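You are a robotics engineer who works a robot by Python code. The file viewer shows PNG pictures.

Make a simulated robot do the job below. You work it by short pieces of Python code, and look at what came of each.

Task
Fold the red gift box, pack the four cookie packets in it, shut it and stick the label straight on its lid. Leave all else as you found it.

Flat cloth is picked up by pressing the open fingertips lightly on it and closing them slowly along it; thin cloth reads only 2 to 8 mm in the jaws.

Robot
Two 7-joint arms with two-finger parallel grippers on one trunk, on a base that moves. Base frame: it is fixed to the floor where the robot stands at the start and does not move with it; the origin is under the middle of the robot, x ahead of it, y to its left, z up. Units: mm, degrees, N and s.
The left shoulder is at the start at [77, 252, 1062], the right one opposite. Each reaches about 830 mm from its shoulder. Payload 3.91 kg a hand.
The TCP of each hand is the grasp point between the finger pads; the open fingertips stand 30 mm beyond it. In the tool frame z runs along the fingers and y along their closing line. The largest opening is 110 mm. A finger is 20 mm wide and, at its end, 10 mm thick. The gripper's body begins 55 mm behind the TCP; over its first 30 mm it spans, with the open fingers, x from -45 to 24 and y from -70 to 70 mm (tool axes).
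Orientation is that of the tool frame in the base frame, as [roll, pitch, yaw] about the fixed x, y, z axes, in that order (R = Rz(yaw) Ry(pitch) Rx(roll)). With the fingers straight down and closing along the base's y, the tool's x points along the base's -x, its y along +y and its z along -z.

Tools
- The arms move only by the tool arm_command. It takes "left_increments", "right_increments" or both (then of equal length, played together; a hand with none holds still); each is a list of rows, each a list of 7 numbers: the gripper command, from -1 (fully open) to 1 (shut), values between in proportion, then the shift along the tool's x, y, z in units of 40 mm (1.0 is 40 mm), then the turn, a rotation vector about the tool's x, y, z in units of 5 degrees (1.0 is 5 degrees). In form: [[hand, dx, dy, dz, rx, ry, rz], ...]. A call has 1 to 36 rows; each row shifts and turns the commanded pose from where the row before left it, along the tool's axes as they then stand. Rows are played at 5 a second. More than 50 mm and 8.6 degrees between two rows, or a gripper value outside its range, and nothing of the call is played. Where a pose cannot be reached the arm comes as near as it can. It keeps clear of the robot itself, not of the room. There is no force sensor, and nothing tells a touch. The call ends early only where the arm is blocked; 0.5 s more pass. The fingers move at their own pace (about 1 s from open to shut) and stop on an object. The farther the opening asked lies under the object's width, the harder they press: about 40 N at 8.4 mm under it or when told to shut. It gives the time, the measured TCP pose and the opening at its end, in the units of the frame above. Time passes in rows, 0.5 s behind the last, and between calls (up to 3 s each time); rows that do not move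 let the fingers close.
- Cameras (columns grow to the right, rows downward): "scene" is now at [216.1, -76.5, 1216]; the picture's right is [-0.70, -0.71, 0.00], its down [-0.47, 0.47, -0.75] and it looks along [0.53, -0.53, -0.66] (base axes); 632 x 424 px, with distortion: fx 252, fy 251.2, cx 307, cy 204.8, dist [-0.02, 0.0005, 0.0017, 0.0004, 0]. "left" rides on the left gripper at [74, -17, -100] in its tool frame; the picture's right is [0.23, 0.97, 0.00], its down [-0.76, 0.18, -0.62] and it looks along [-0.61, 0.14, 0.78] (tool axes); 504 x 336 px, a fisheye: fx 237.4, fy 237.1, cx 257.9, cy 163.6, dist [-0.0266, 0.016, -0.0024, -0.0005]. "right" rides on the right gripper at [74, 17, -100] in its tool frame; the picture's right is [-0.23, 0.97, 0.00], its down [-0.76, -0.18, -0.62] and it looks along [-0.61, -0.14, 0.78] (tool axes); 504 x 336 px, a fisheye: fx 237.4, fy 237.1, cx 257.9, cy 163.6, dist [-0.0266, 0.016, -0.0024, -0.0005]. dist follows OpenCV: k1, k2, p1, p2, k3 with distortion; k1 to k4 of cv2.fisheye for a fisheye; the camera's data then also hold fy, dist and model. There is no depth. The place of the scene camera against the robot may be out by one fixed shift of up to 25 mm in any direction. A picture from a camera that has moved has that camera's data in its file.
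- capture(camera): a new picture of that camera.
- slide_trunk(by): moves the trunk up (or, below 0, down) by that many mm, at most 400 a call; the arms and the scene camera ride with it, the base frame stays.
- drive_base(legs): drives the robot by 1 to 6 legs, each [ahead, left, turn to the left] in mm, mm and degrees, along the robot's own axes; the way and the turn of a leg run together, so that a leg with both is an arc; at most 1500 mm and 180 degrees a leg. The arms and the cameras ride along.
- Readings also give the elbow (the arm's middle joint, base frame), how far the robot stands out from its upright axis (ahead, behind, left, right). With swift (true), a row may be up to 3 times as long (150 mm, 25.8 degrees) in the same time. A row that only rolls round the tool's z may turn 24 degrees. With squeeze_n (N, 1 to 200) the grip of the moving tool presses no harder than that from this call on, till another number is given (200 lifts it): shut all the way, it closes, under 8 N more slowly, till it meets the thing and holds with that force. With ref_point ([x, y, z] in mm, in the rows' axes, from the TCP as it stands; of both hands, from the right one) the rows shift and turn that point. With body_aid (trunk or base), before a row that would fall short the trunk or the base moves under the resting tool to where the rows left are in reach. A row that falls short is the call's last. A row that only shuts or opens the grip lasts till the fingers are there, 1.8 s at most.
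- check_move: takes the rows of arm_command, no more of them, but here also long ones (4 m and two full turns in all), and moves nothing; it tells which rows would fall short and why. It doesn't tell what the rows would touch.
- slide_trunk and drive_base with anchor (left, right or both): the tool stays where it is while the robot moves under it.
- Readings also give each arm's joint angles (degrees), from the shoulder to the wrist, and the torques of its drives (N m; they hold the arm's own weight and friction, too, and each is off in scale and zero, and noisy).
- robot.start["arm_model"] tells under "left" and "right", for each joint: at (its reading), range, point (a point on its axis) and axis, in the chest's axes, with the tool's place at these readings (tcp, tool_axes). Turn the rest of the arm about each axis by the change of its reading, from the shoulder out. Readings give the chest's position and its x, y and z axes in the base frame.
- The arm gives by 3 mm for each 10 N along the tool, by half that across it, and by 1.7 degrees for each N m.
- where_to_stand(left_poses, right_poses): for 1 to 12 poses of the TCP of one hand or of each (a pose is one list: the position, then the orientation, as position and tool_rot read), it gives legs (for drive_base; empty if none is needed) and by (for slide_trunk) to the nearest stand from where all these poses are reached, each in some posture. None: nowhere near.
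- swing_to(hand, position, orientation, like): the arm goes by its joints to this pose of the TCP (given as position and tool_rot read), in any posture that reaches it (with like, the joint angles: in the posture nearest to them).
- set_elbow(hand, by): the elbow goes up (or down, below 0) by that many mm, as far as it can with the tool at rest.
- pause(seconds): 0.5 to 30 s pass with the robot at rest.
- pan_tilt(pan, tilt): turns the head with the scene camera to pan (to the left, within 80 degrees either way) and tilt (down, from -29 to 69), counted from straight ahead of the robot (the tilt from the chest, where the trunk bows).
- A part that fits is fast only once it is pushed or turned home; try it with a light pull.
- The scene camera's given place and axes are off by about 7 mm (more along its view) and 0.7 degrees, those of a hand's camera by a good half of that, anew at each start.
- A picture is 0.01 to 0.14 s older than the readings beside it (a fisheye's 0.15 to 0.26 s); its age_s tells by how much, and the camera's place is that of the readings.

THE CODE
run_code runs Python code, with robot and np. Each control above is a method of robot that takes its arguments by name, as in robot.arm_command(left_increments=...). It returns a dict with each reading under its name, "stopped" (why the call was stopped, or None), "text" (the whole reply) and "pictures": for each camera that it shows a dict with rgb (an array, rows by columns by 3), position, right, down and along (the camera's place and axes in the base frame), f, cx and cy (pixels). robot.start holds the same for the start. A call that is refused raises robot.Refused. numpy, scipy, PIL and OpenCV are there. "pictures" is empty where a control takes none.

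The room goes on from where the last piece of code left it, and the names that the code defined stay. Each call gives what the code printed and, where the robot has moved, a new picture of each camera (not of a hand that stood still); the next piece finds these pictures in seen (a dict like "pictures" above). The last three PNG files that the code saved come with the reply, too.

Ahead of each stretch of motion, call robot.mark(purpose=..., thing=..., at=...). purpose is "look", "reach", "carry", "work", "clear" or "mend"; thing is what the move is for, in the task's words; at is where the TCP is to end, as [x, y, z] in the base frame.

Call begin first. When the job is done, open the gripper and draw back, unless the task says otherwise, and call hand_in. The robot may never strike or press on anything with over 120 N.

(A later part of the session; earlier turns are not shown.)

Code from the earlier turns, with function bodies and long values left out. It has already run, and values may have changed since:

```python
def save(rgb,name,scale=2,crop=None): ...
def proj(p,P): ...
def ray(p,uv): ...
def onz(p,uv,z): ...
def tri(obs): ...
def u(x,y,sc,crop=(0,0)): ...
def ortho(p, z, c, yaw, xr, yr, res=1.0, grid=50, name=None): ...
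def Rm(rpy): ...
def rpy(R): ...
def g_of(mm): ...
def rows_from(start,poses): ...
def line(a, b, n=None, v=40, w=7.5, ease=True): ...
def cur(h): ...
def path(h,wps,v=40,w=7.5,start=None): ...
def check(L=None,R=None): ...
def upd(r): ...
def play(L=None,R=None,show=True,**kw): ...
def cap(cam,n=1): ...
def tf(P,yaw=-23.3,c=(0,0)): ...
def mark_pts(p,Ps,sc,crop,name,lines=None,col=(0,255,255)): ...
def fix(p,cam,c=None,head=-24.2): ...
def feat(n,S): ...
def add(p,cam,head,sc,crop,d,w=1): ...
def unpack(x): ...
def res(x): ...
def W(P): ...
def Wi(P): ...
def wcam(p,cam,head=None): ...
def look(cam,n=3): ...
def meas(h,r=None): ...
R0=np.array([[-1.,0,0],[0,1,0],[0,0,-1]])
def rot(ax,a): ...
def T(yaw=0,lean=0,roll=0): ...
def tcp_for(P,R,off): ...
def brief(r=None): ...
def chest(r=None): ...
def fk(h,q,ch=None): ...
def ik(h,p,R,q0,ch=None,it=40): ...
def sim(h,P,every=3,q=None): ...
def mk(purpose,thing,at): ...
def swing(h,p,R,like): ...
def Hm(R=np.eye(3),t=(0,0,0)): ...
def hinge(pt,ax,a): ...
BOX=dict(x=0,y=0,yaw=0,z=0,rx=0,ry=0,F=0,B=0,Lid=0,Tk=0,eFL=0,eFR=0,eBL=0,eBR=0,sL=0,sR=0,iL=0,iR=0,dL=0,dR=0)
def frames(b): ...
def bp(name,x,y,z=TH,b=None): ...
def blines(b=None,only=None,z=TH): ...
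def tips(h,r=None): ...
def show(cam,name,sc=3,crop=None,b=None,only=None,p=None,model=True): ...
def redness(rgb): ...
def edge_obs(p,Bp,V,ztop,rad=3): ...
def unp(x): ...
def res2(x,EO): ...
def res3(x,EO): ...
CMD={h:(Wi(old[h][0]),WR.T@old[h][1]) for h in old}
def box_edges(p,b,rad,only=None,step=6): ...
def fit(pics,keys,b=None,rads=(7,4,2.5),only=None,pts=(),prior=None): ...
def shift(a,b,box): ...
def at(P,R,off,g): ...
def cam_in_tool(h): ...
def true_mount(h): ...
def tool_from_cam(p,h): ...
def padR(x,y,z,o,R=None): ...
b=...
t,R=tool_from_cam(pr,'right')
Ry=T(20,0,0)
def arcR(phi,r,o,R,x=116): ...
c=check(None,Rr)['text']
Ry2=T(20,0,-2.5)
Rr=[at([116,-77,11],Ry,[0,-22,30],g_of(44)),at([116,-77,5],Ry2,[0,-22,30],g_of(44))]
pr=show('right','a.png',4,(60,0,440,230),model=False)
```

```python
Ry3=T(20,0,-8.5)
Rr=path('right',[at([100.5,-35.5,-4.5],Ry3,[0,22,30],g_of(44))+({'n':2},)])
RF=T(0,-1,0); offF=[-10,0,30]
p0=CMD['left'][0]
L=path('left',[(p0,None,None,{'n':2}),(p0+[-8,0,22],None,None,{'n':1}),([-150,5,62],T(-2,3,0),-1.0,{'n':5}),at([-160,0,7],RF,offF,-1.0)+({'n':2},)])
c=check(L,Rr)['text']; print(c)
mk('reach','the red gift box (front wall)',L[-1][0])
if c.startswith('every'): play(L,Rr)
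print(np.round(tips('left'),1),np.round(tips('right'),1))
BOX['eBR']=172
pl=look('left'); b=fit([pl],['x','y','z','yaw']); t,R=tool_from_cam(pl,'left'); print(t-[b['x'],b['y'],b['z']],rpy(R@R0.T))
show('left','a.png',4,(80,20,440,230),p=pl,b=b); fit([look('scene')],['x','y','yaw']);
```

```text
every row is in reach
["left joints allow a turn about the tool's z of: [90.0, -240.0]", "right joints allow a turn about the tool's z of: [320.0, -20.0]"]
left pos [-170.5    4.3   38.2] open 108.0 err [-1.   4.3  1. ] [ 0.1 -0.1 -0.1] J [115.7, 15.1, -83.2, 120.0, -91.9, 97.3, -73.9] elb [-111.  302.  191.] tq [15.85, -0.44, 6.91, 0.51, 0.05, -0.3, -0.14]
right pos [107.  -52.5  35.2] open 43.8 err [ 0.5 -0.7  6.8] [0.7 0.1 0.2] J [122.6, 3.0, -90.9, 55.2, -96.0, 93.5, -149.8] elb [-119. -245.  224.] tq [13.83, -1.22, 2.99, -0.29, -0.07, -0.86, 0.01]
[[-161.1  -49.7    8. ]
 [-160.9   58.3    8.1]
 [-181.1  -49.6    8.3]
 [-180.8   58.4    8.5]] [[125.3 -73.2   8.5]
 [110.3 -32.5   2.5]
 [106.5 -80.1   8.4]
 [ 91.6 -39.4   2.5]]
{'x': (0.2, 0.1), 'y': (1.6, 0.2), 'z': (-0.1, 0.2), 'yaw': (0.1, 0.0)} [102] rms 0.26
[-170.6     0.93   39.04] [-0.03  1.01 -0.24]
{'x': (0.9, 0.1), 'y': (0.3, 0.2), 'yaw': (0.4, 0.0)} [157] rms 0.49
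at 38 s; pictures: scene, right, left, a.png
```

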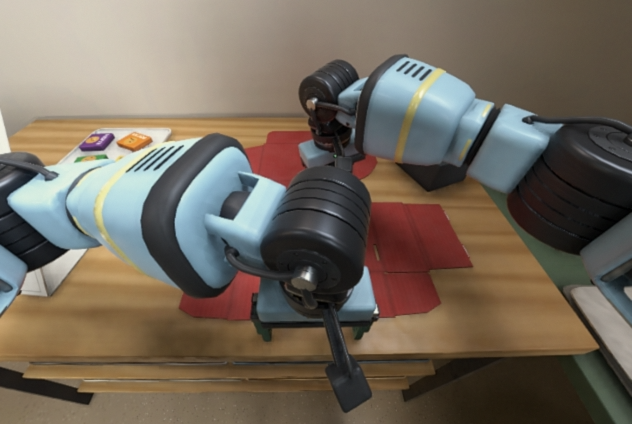

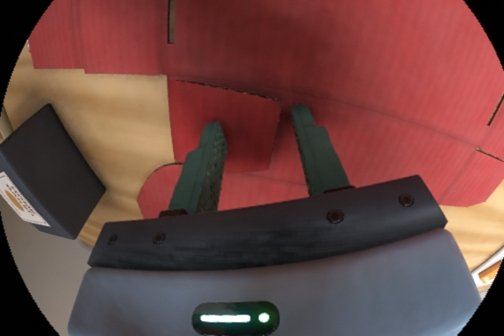

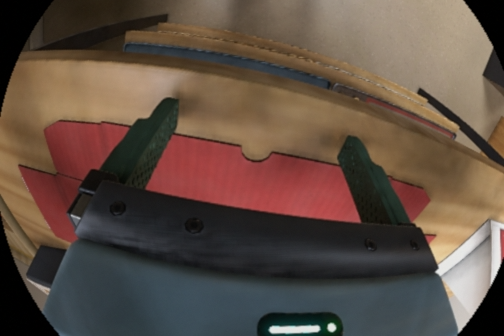

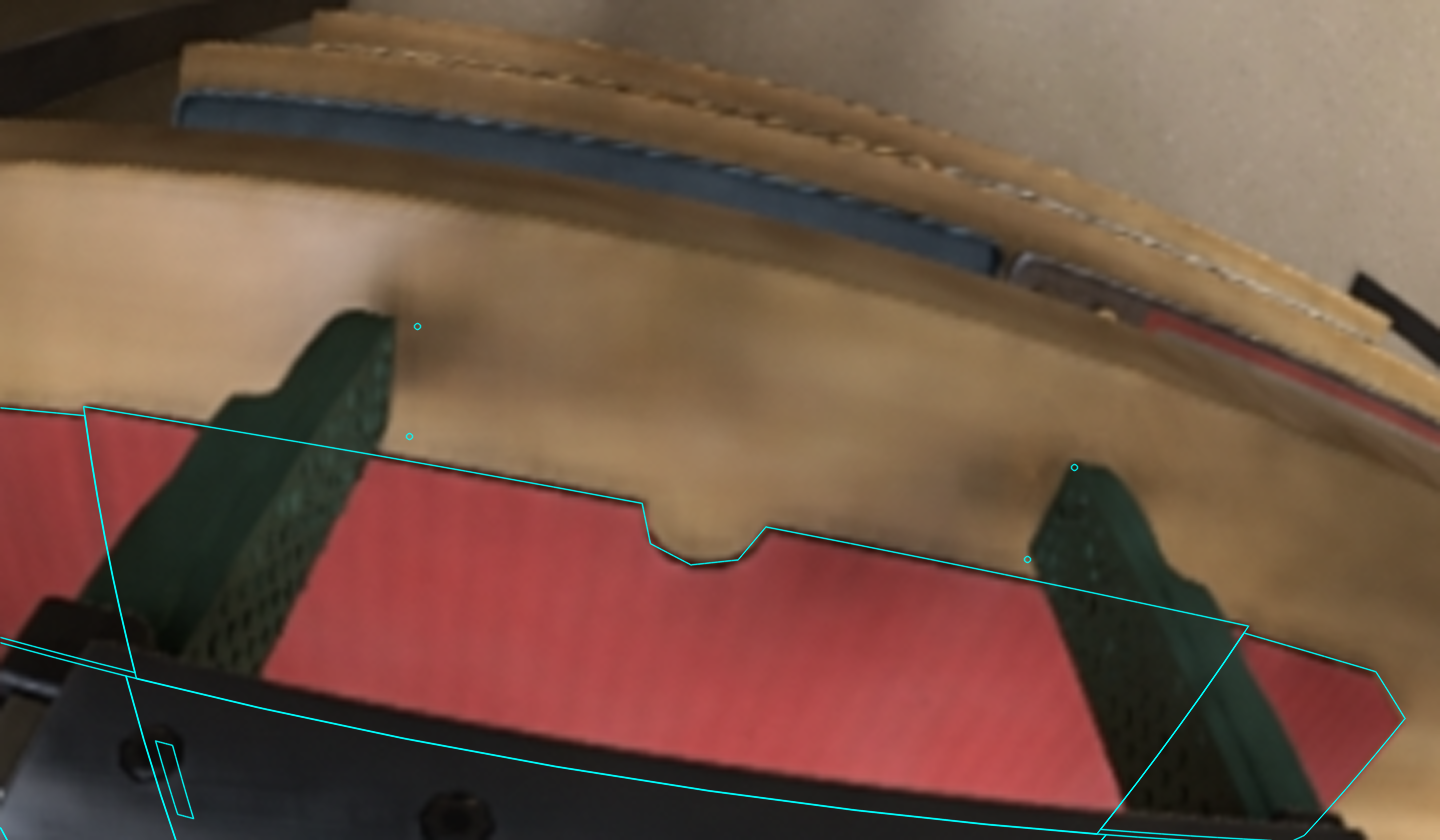

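```python
g=-1.0
def arcF(a,rx=67.5,rz=69.5,R=None): return at([-78-rx*np.cos(np.radians(a)),0,-0.8+rz*np.sin(np.radians(a))],RF if R is None else R,offF,g)
L=[at([-157,0,0],RF,offF,g),at([-154,0,-2],RF,offF,g),at([-149,0,-2],RF,offF,g),at([-145.5,0,-1.6],RF,offF,g),at([-145.5,0,-1.2],RF,offF,g),arcF(3),arcF(7),arcF(13)]
mk('work','the red gift box (raise the front wall)',L[-1][0])
play(L); print(np.round(tips('left'),1))
pl=look('left'); BOX['F']=10; b=fit([pl],['x','y','z','F']); show('left','a.png',4,(80,20,440,230),p=pl,model=False);
```

```text
["left joints allow a turn about the tool's z of: [90.0, -250.0]"]
left pos [-155.2    1.2   45.7] open 108.0 err [-2.   1.2  0.7] [ 0.1  0.6 -0.1] J [116.2, 15.2, -82.2, 116.9, -90.6, 97.8, -77.0] elb [-111.  304.  191.] tq [18.75, 1.19, 8.5, -1.37, -1.7, -0.04, -0.23]
right pos [107.3 -50.3  35.2] open 43.8 err [0.8 1.4 6.8] [ 0.7 -0.3 -0. ] J [122.6, 3.0, -90.9, 55.1, -96.2, 93.1, -149.7] elb [-119. -245.  224.] tq [13.44, -1.1, 2.86, 0.66, 0.6, 0.15, 0.03]
[[-146.2  -52.8   15.3]
 [-146.    55.2   15.5]
 [-166.2  -52.8   15.9]
 [-166.    55.2   16.1]]
{'x': (-9.5, 0.8), 'y': (4.7, 0.4), 'z': (9.3, 0.3), 'F': (10.9, 0.9)} [48] rms 1.03
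at 41 s; pictures: scene, left, a.png
```

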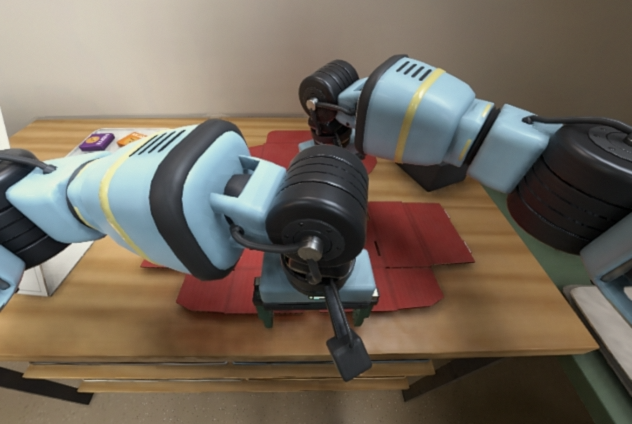

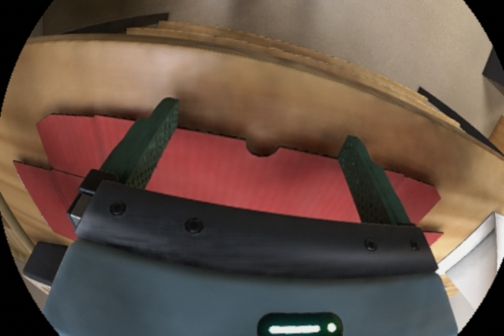

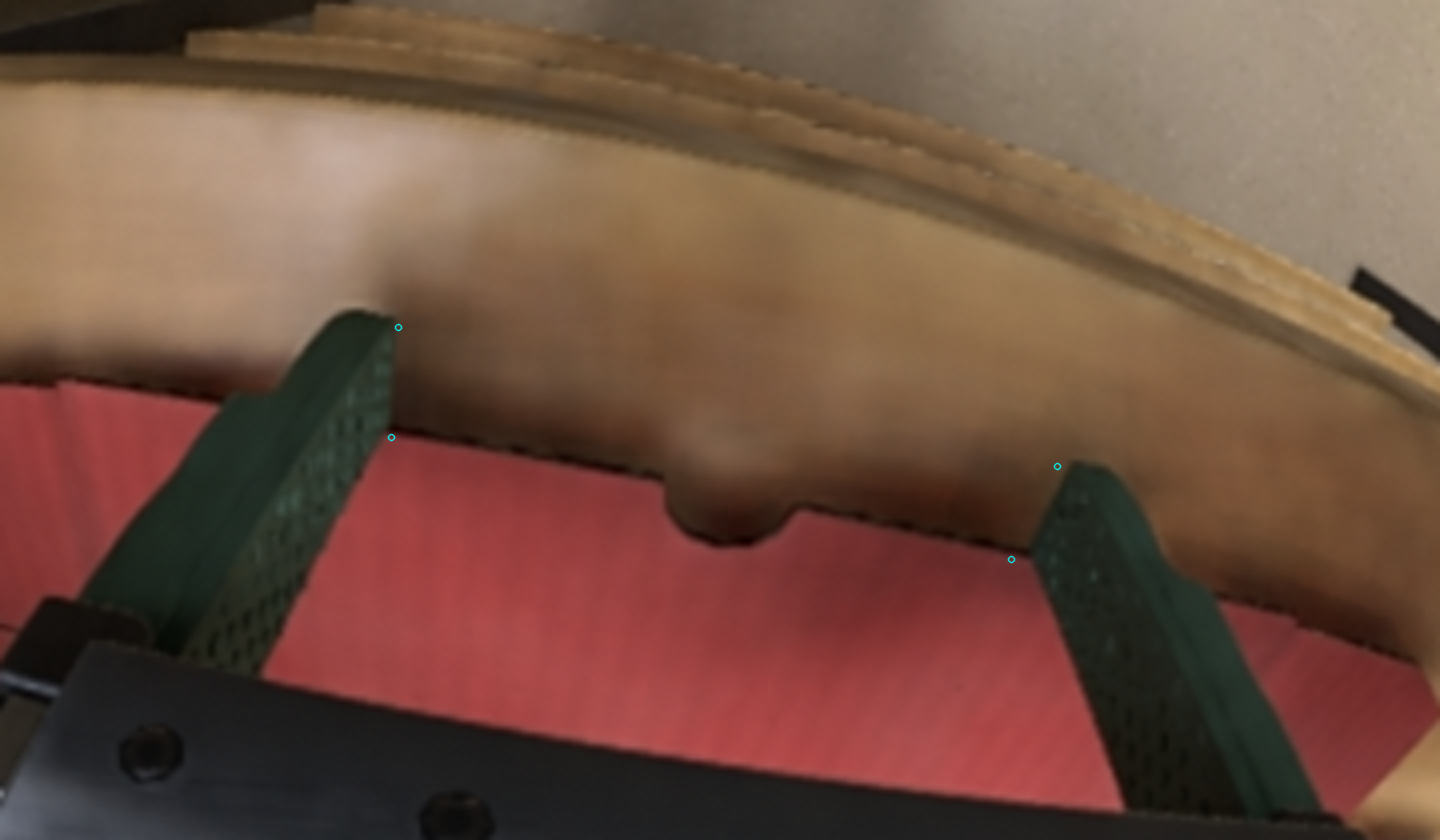

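```python
ps=look('scene',4); pr=look('right')
b0=dict(BOX); b0.update(F=0,ry=3,z=4,B=3)
b=fit([ps,pl,pr],['x','y','z','yaw','ry','rx','B','F','sL','sR'],b=b0,rads=(9,6,4,2.5))
show('scene','a.png',4,(130,115,500,335),p=ps,b=b); show('right','b.png',3,p=pr,b=b); show('left','c.png',3,p=pl,b=b);
```

```text
{'x': (-2.8, 0.3), 'y': (0.4, 0.2), 'z': (10.6, 0.3), 'yaw': (1.0, 0.1), 'ry': (2.1, 0.2), 'rx': (0.6, 0.1), 'B': (1.2, 0.2), 'F': (-3.2, 1.1), 'sL': (-1.3, 0.3), 'sR': (-0.4, 0.2)} [127, 49, 80] rms 0.91
at 41 s; pictures: a.png, b.png, c.png
```

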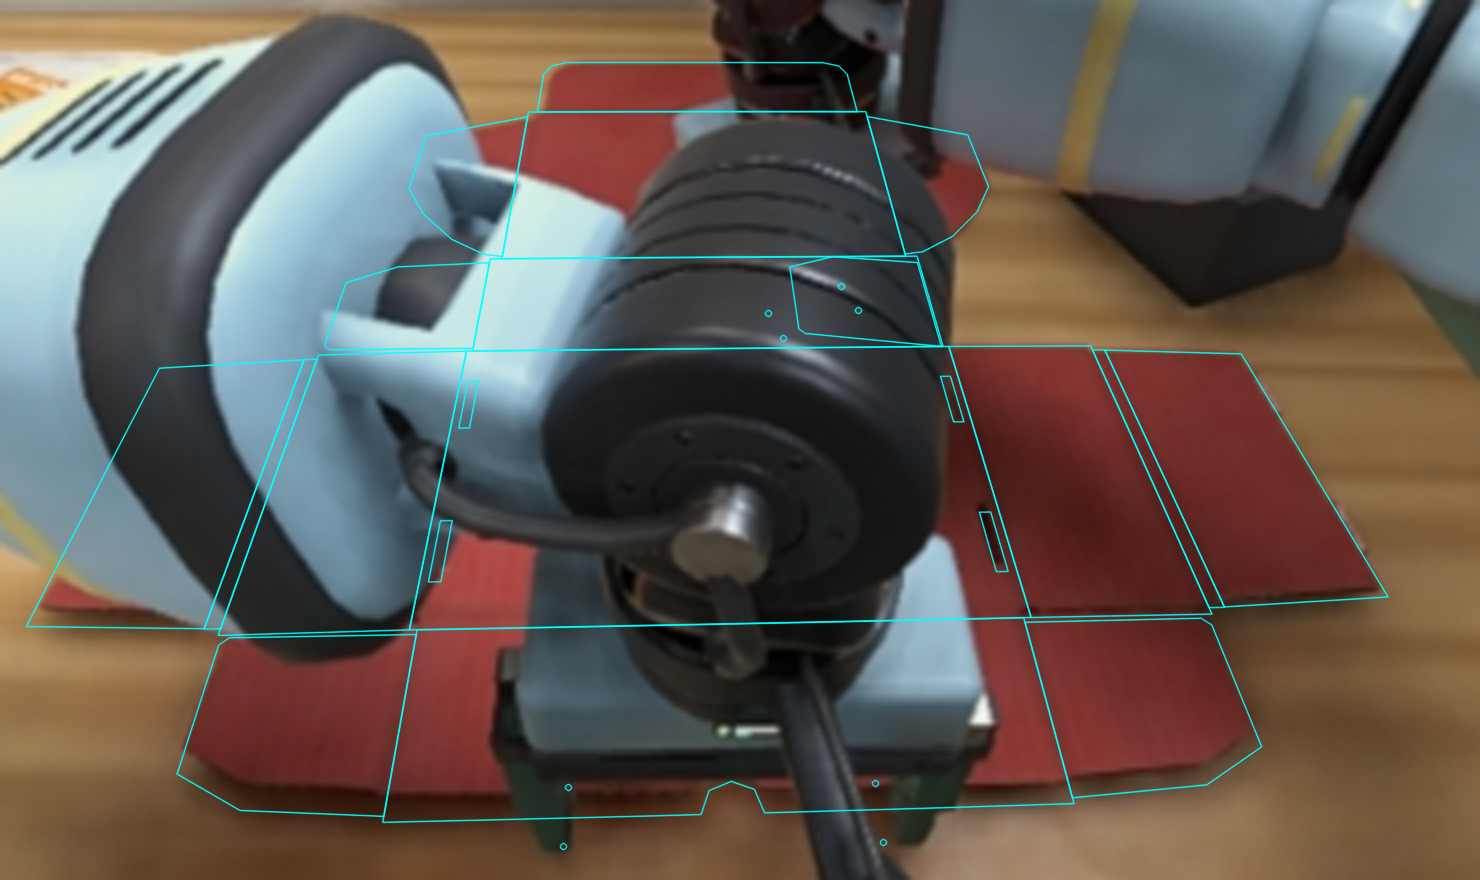

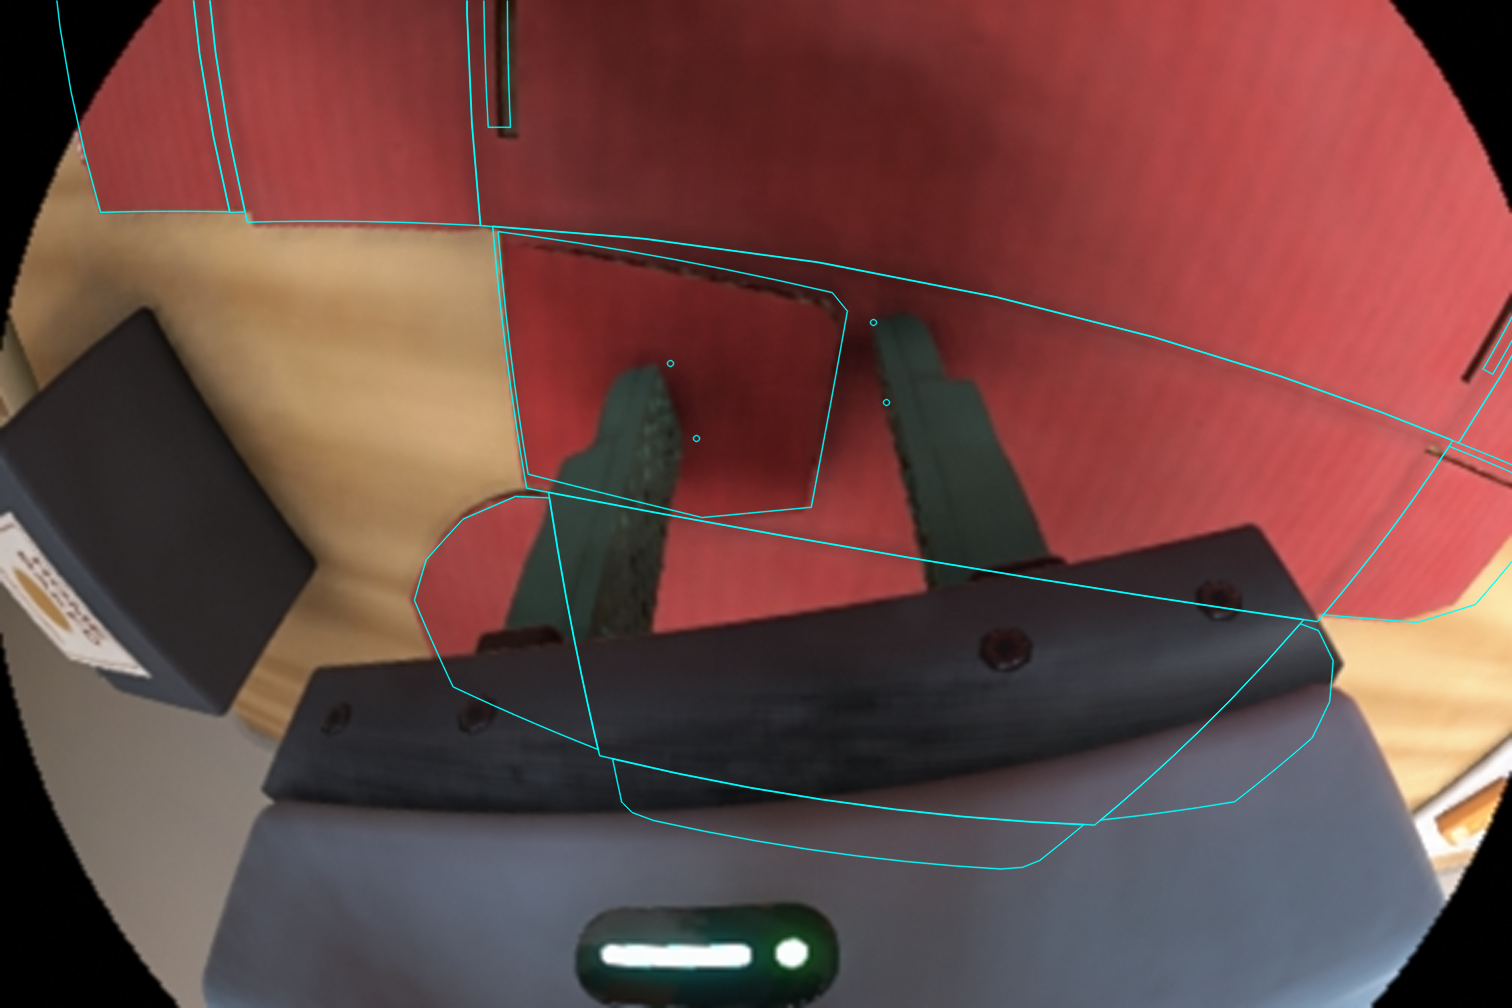

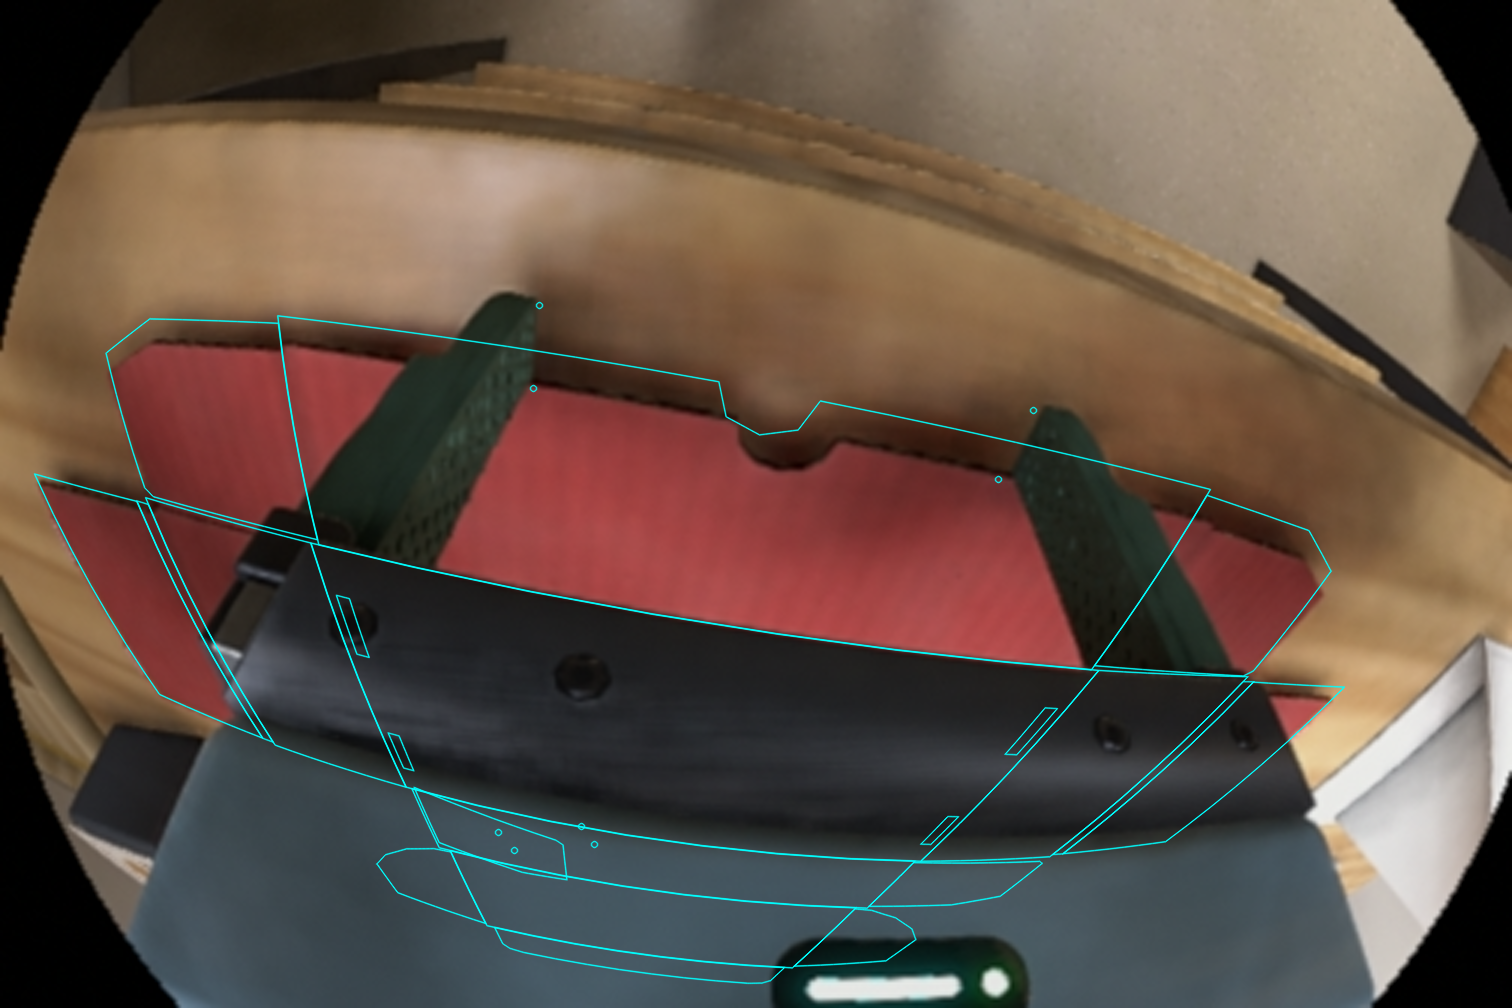

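```python
cs=(130,115)
for nm,a,c in(('R inner front',(1379,588),(40,484)),('R ear chamfer2',(1257,733),(112,368)),('R ear chamfer1',(1200,764),(153,344)),('L ear chamfer2',(187,748),(1322,593)),('L ear chamfer1',(240,780),(1303,558)),('L inner front',(40,607),(1333,697)),('R side front',(1207,607),(140,506))):
    print(nm,tri([(ps,u(*a,4,cs)),(pl,u(*c,3))]))
```

```text
R inner front (array([ -67.36, -274.28,   11.5 ]), [array([-0.2, -0.2]), array([-0.1, -0.2])])
R ear chamfer2 (array([-127.48, -199.07,    9.91]), [array([-0.2, -0.2]), array([-0.1, -0.4])])
R ear chamfer1 (array([-140.02, -171.91,   12.91]), [array([-0.1, -0.2]), array([-0.1, -0.3])])
L ear chamfer2 (array([-133.93,  190.45,   21.35]), [array([-0.1,  0.3]), array([-0.2,  0.3])])
L ear chamfer1 (array([-144.94,  168.73,   20.14]), [array([-0.1,  0.3]), array([-0.2,  0.4])])
L inner front (array([-73.82, 272.14,  15.65]), [array([-0.3,  0.4]), array([-0.3,  0.4])])
R side front (array([ -80.69, -194.44,   19.22]), [array([0.4, 0.4]), array([0.4, 0.7])])
at 41 s; pictures: none, as the robot has not moved
```

```python
RH=T(10,0,0)
Rr=[cur('right'),cur('right'),at([116,-80,18],T(18,0,-3),[0,-22,30],g_of(44)),at([115,-97,36],T(15),[0,-22,30],g_of(44)),at([112,-126,42],RH,[0,-25,30],g_of(50)),at([85,-130,40],RH,[0,-29,30],g_of(58)),at([58,-122,30],RH,[0,-34,30],g_of(68)),
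    ([49,-63,45],RH,g_of(76)),([48,-60,36],RH,g_of(76)),([48,-60,29],RH,g_of(76)),([48,-60,24.5],RH,g_of(76))]
gL=g_of(76)
L=[arcF(6),at([-152,0,1],RF,offF,-1.),at([-160,3,5],RF,offF,-1.)]+line(at([-160,3,5],RF,offF,-1.),at([-160,62,6],RF,offF,gL),n=5)
c=check(L,Rr)['text']; print(c)
mk('mend','the red gift box (hold its base for the front wall)',Rr[-1][0])
if c.startswith('every'): play(L,Rr)
print(np.round(tips('left'),1),np.round(tips('right'),1))
BOX.update(F=0,eBR=87)
pl=look('left'); b=fit([pl],['x','y','z','yaw']); t,R=tool_from_cam(pl,'left'); print(t,t-[b['x'],b['y'],b['z']],rpy(R@R0.T))
show('left','a.png',4,(80,20,440,230),p=pl,b=b); b=fit([look('scene')],['x','y','yaw']); show('right','b.png',3,b=b);
```

```text
every row is in reach
["left joints allow a turn about the tool's z of: [90.0, -250.0]", "right joints allow a turn about the tool's z of: [300.0, -40.0]"]
left pos [-168.8   63.3   36.8] open 75.8 err [0.7 1.3 0.6] [-0.3 -0.1  0.1] J [114.5, 26.4, -81.9, 128.0, -91.6, 97.5, -77.1] elb [-127.  370.  186.] tq [15.37, -0.82, 6.13, 0.89, 0.12, -0.22, -0.15]
right pos [ 50.3 -59.3  32.2] open 76.1 err [2.3 0.7 7.7] [ 0.  -0.2 -0.1] J [120.0, 14.4, -86.8, 76.8, -92.8, 91.9, -129.4] elb [-126. -309.  214.] tq [11.25, -1.26, 2.43, 0.08, 0.01, -0.82, 0.0]
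[[-159.2   25.2    6.8]
 [-159.4  101.     6.4]
 [-179.2   25.2    7.2]
 [-179.4  101.     6.8]] [[ 66.8 -95.1   2.2]
 [ 53.7 -20.1   2.2]
 [ 47.1 -98.5   2.2]
 [ 34.  -23.5   2.2]]
{'x': (3.1, 0.1), 'y': (4.2, 0.3), 'z': (0.9, 0.2), 'yaw': (0.0, 0.0)} [101] rms 0.57
[-167.77   65.05   37.56] [-170.87   60.81   36.69] [-0.15  0.94 -0.06]
{'x': (3.4, 0.1), 'y': (0.1, 0.2), 'yaw': (0.4, 0.0)} [166] rms 0.41
at 43 s; pictures: scene, right, left, a.png, b.png
```

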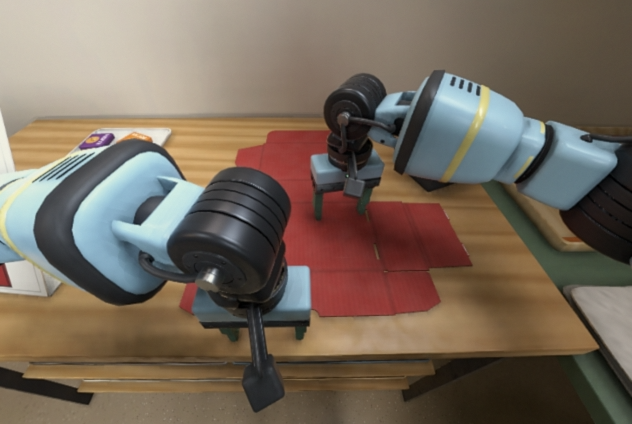

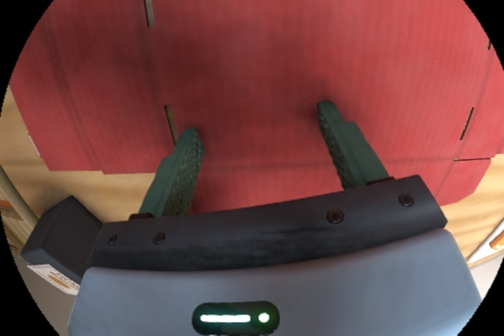

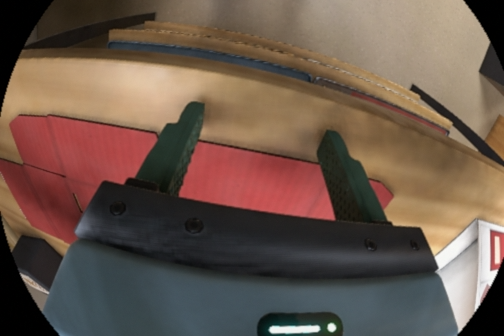

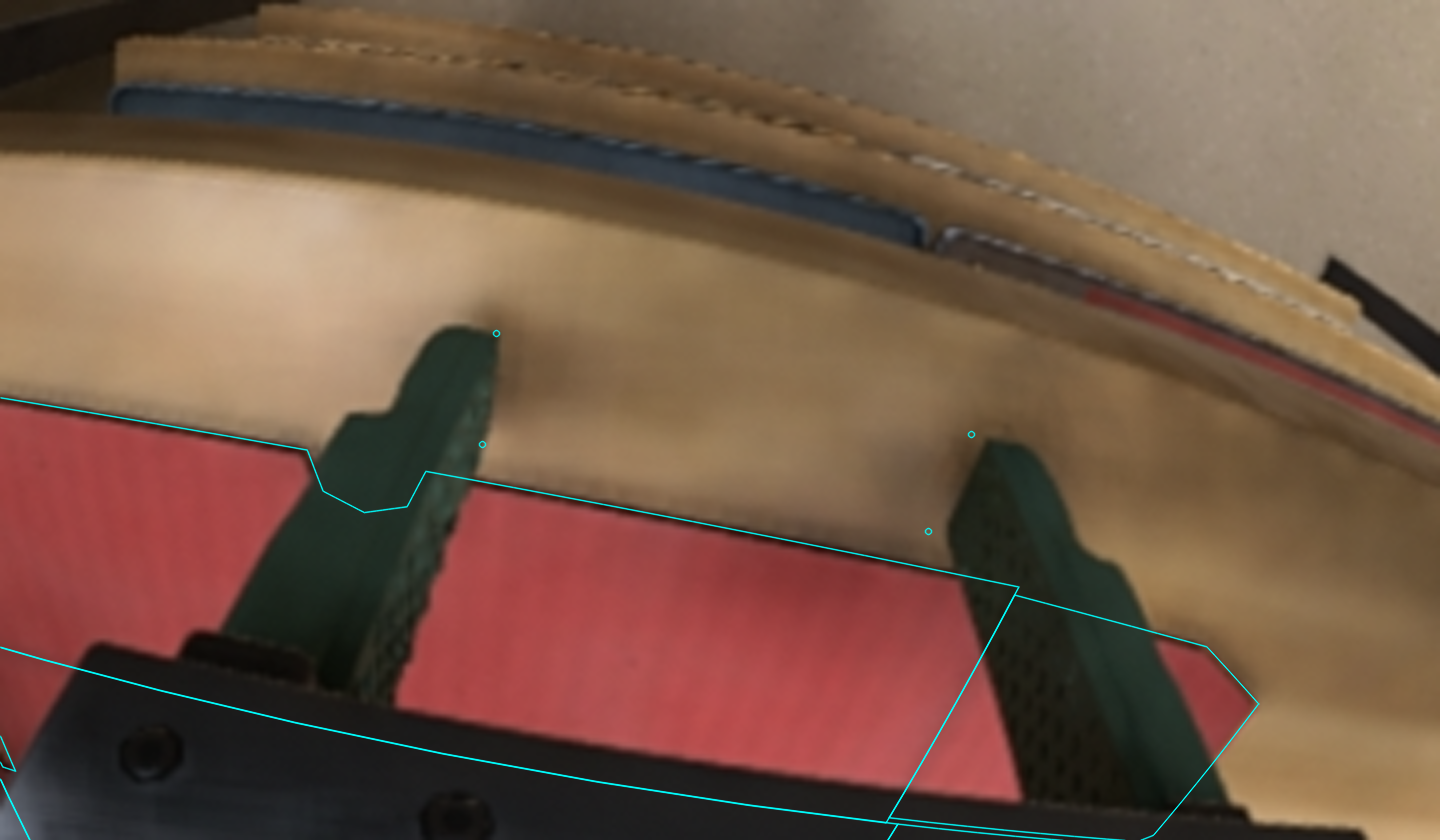

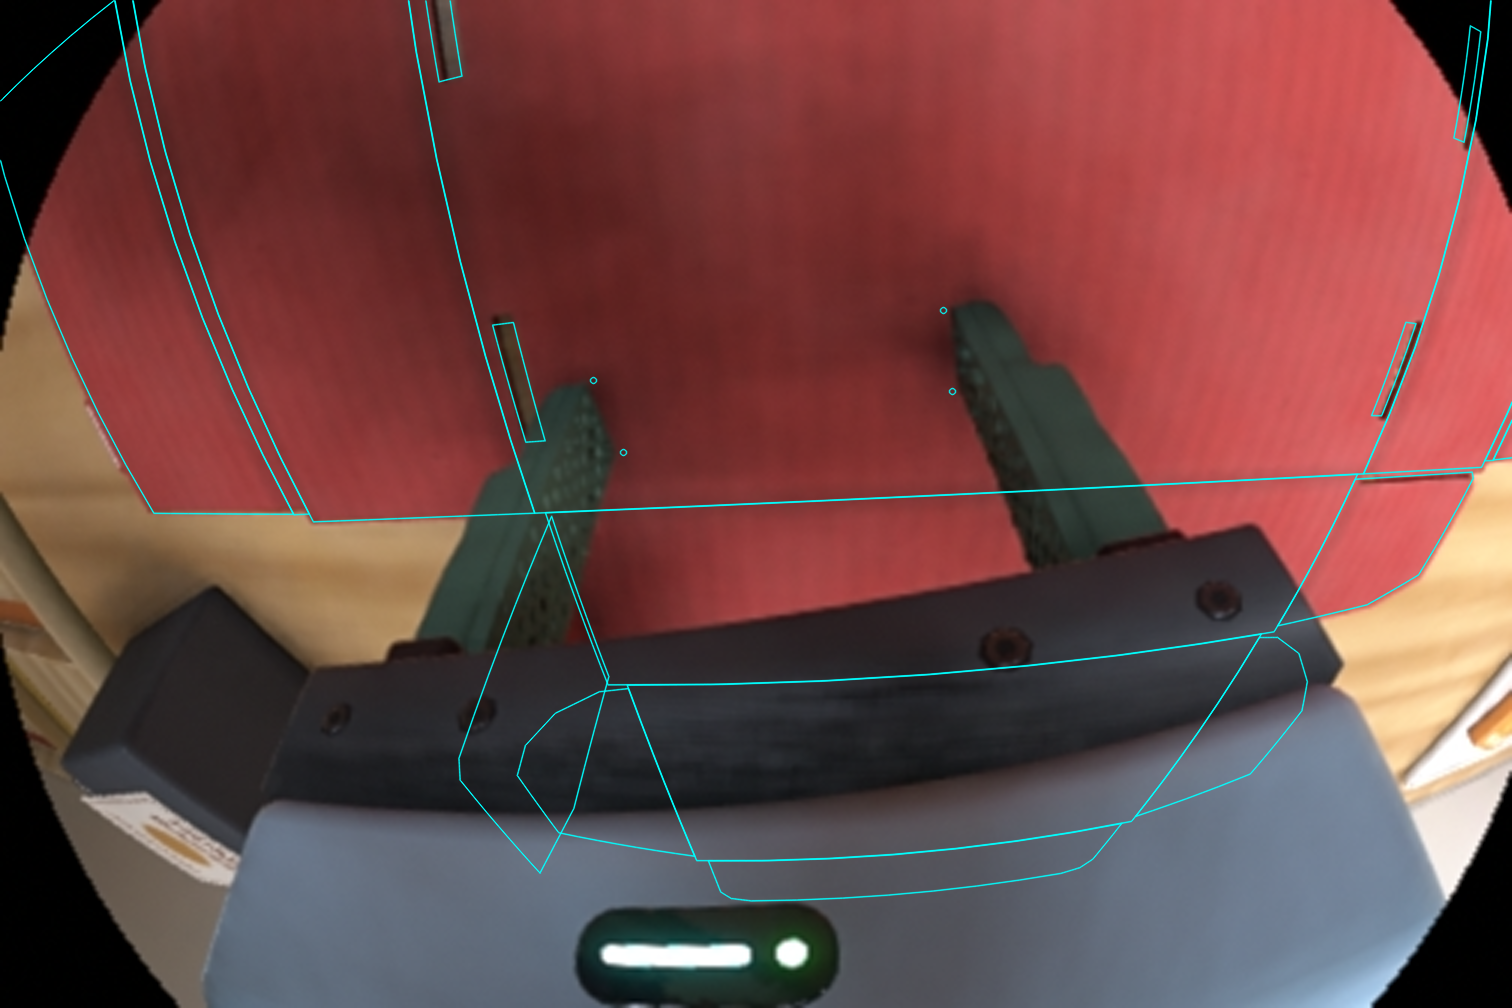

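```python
BOX.update(x=3.4,y=0.1,yaw=0.4)
def arcF(a,rx=68.7,rz=69.5): return at([-77-rx*np.cos(np.radians(a)),62,-0.5+rz*np.sin(np.radians(a))],RF,offF,gL)
L=[at([-156,62,0],RF,offF,gL),at([-153,62,-1.5],RF,offF,gL),at([-149,62,-1.5],RF,offF,gL),at([-145.7,62,-1.2],RF,offF,gL),at([-145.7,62,-0.8],RF,offF,gL),arcF(3),arcF(8),arcF(15),arcF(24)]
mk('work','the red gift box (raise the front wall)',L[-1][0])
play(L); print(np.round(tips('left'),1))
pl=show('left','a.png',4,(20,20,440,230),b=dict(BOX,F=23)); show('right','b.png',2,b=dict(BOX,F=23));
```

```text
["left joints allow a turn about the tool's z of: [90.0, -250.0]"]
left pos [-149.3   63.1   58.2] open 75.8 err [-0.1  1.1  0.3] [-0.3 -0.   0.1] J [116.5, 26.3, -79.5, 124.3, -88.7, 99.1, -80.4] elb [-125.  371.  196.] tq [16.51, -0.6, 7.13, 0.57, 0.1, -0.17, -0.12]
right pos [ 50.3 -59.2  32.2] open 76.1 err [2.3 0.8 7.7] [ 0.1 -0.3 -0.2] J [120.0, 14.5, -86.8, 77.0, -92.8, 91.9, -129.2] elb [-127. -313.  215.] tq [11.75, -1.3, 2.35, 0.45, 0.56, -0.29, -0.05]
[[-139.7   25.1   28.2]
 [-139.9  100.8   27.8]
 [-159.7   25.    28.6]
 [-159.9  100.8   28.2]]
at 45 s; pictures: scene, left, a.png, b.png
```

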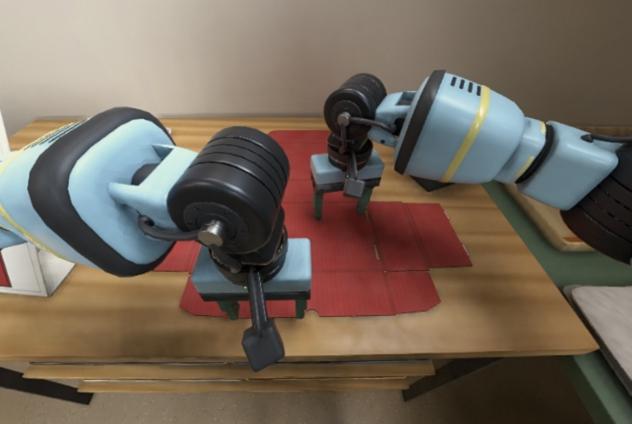

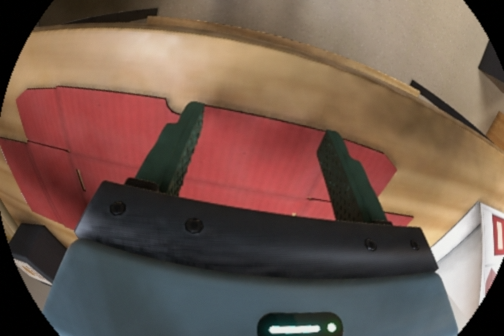

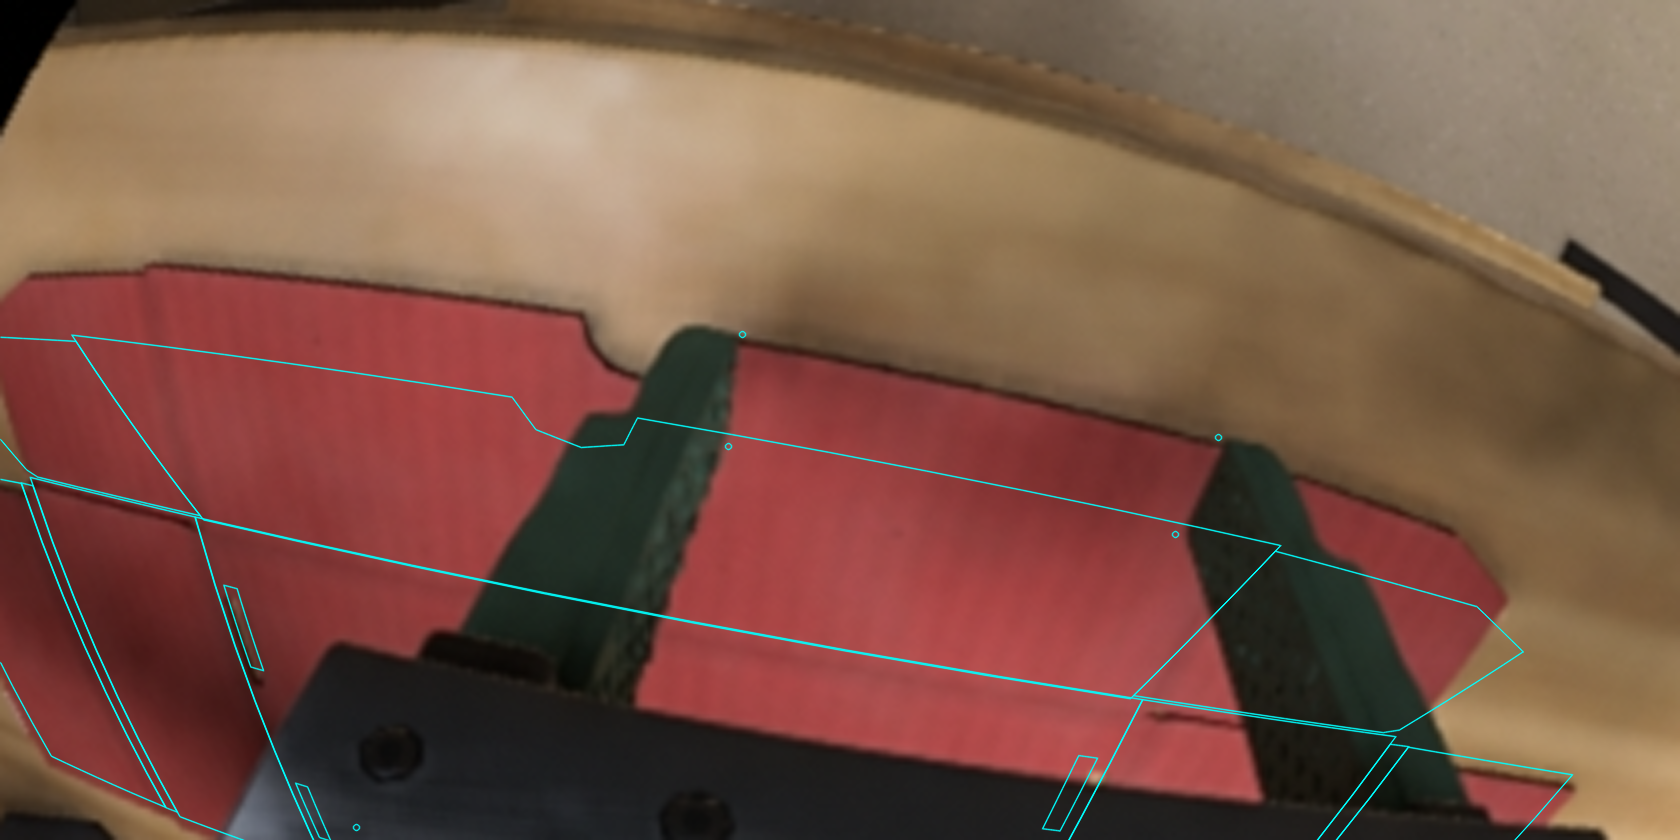

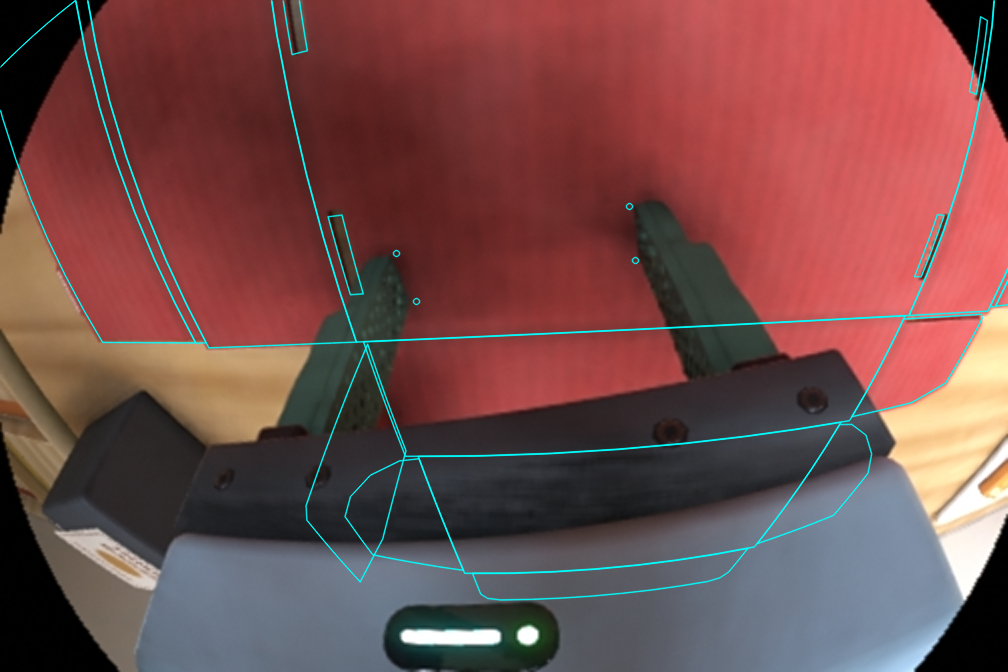

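```python
b=fit([pl],['x','y','z','yaw','F']); t,R=tool_from_cam(pl,'left'); print(t,t-[b['x'],b['y'],b['z']],CMD['left'][0]); b=fit([look('scene')],['x','y','yaw','F'])
```

```text
{'x': (3.6, 0.1), 'y': (2.5, 0.2), 'z': (4.0, 0.1), 'yaw': (0.2, 0.0), 'F': (1.2, 0.2)} [123] rms 0.49
[-148.07   63.95   58.42] [-151.71   61.46   54.43] [-149.24   62.     57.94]
{'x': (3.3, 0.2), 'y': (0.4, 0.2), 'yaw': (0.4, 0.0), 'F': (0.3, 0.4)} [160] rms 0.47
at 45 s; pictures: none, as the robot has not moved
```

```python
L=[at([-152,62,22],RF,offF,gL),at([-157,62,8],RF,offF,gL),at([-156,62,-1],RF,offF,gL),at([-153,62,-3],RF,offF,gL),at([-149,62,-3],RF,offF,gL),at([-145.5,62,-2],RF,offF,gL)]
mk('mend','the red gift box (front wall)',L[-1][0])
play(L); print(np.round(tips('left'),1))
pl=look('left'); b=fit([pl],['x','y','z','yaw']); t,R=tool_from_cam(pl,'left'); print(t,t-[b['x'],b['y'],b['z']],CMD['left'][0])
show('left','a.png',6,(130,80,390,200),p=pl,model=False);
```

```text
["left joints allow a turn about the tool's z of: [90.0, -250.0]"]
left pos [-157.3   63.9   29.6] open 75.7 err [-2.3  1.9  1.4] [-0.   0.3  0.1] J [114.2, 26.6, -83.1, 125.5, -92.6, 96.6, -79.7] elb [-127.  369.  183.] tq [16.25, 1.23, 6.65, -0.72, -1.11, 0.37, -0.1]
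right pos [ 50.2 -59.2  32.2] open 76.1 err [2.2 0.8 7.7] [ 0.1 -0.4 -0.1] J [119.8, 14.5, -86.9, 76.9, -93.0, 91.7, -129.3] elb [-127. -313.  215.] tq [11.88, -1.45, 2.38, 0.6, 0.73, 0.06, -0.04]
[[-147.9   26.1   -0.6]
 [-148.   101.8   -0.6]
 [-167.9   26.    -0.2]
 [-168.   101.7   -0.2]]
{'x': (6.6, 0.1), 'y': (2.2, 0.3), 'z': (1.0, 0.2), 'yaw': (-0.2, 0.0)} [94] rms 0.62
[-156.78   63.18   30.24] [-163.37   60.99   29.23] [-154.97   62.     28.17]
at 47 s; pictures: scene, left, a.png
```

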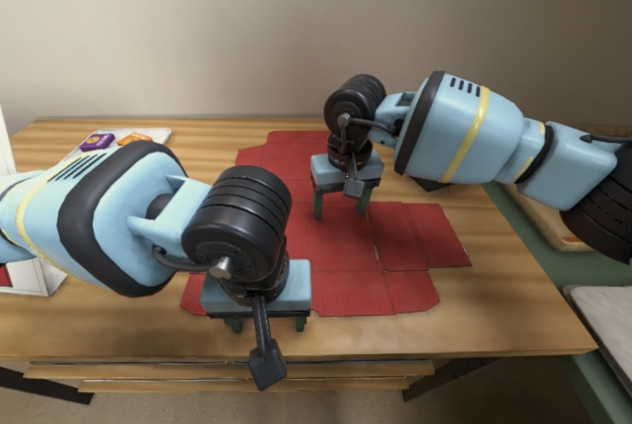

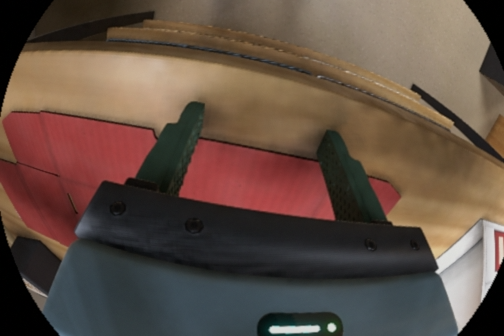

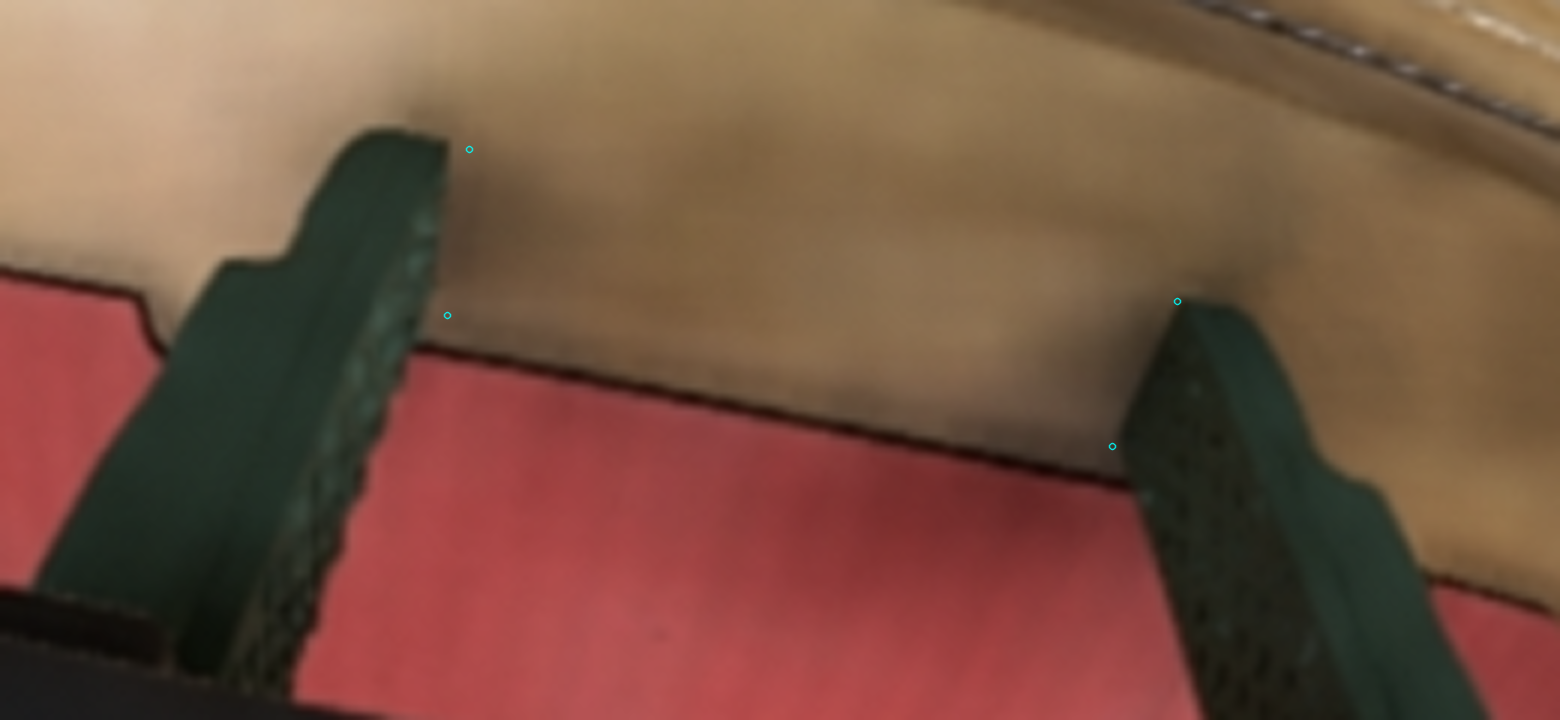

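```python
for q in[(415,348),(700,400),(1130,487)]: print(onz(pl,u(*q,6,(130,80)),t[2]-30+1))
for q in[(430,305),(1122,435),(448,143),(1182,298)]: print('corner',onz(pl,u(*q,6,(130,80)),t[2]-30))
print(t+R@[-10,0,30])
show('left','a.png',3,p=pl,b=b);
```

```text
[-144.17   23.22    1.24]
[-144.36   54.65    1.24]
[-144.2   105.17    1.24]
corner [-149.25   24.17    0.24]
corner [-150.23  101.94    0.24]
corner [-168.35   23.88    0.24]
corner [-168.69  101.91    0.24]
[-147.38   63.15    0.04]
at 47 s; pictures: a.png
```

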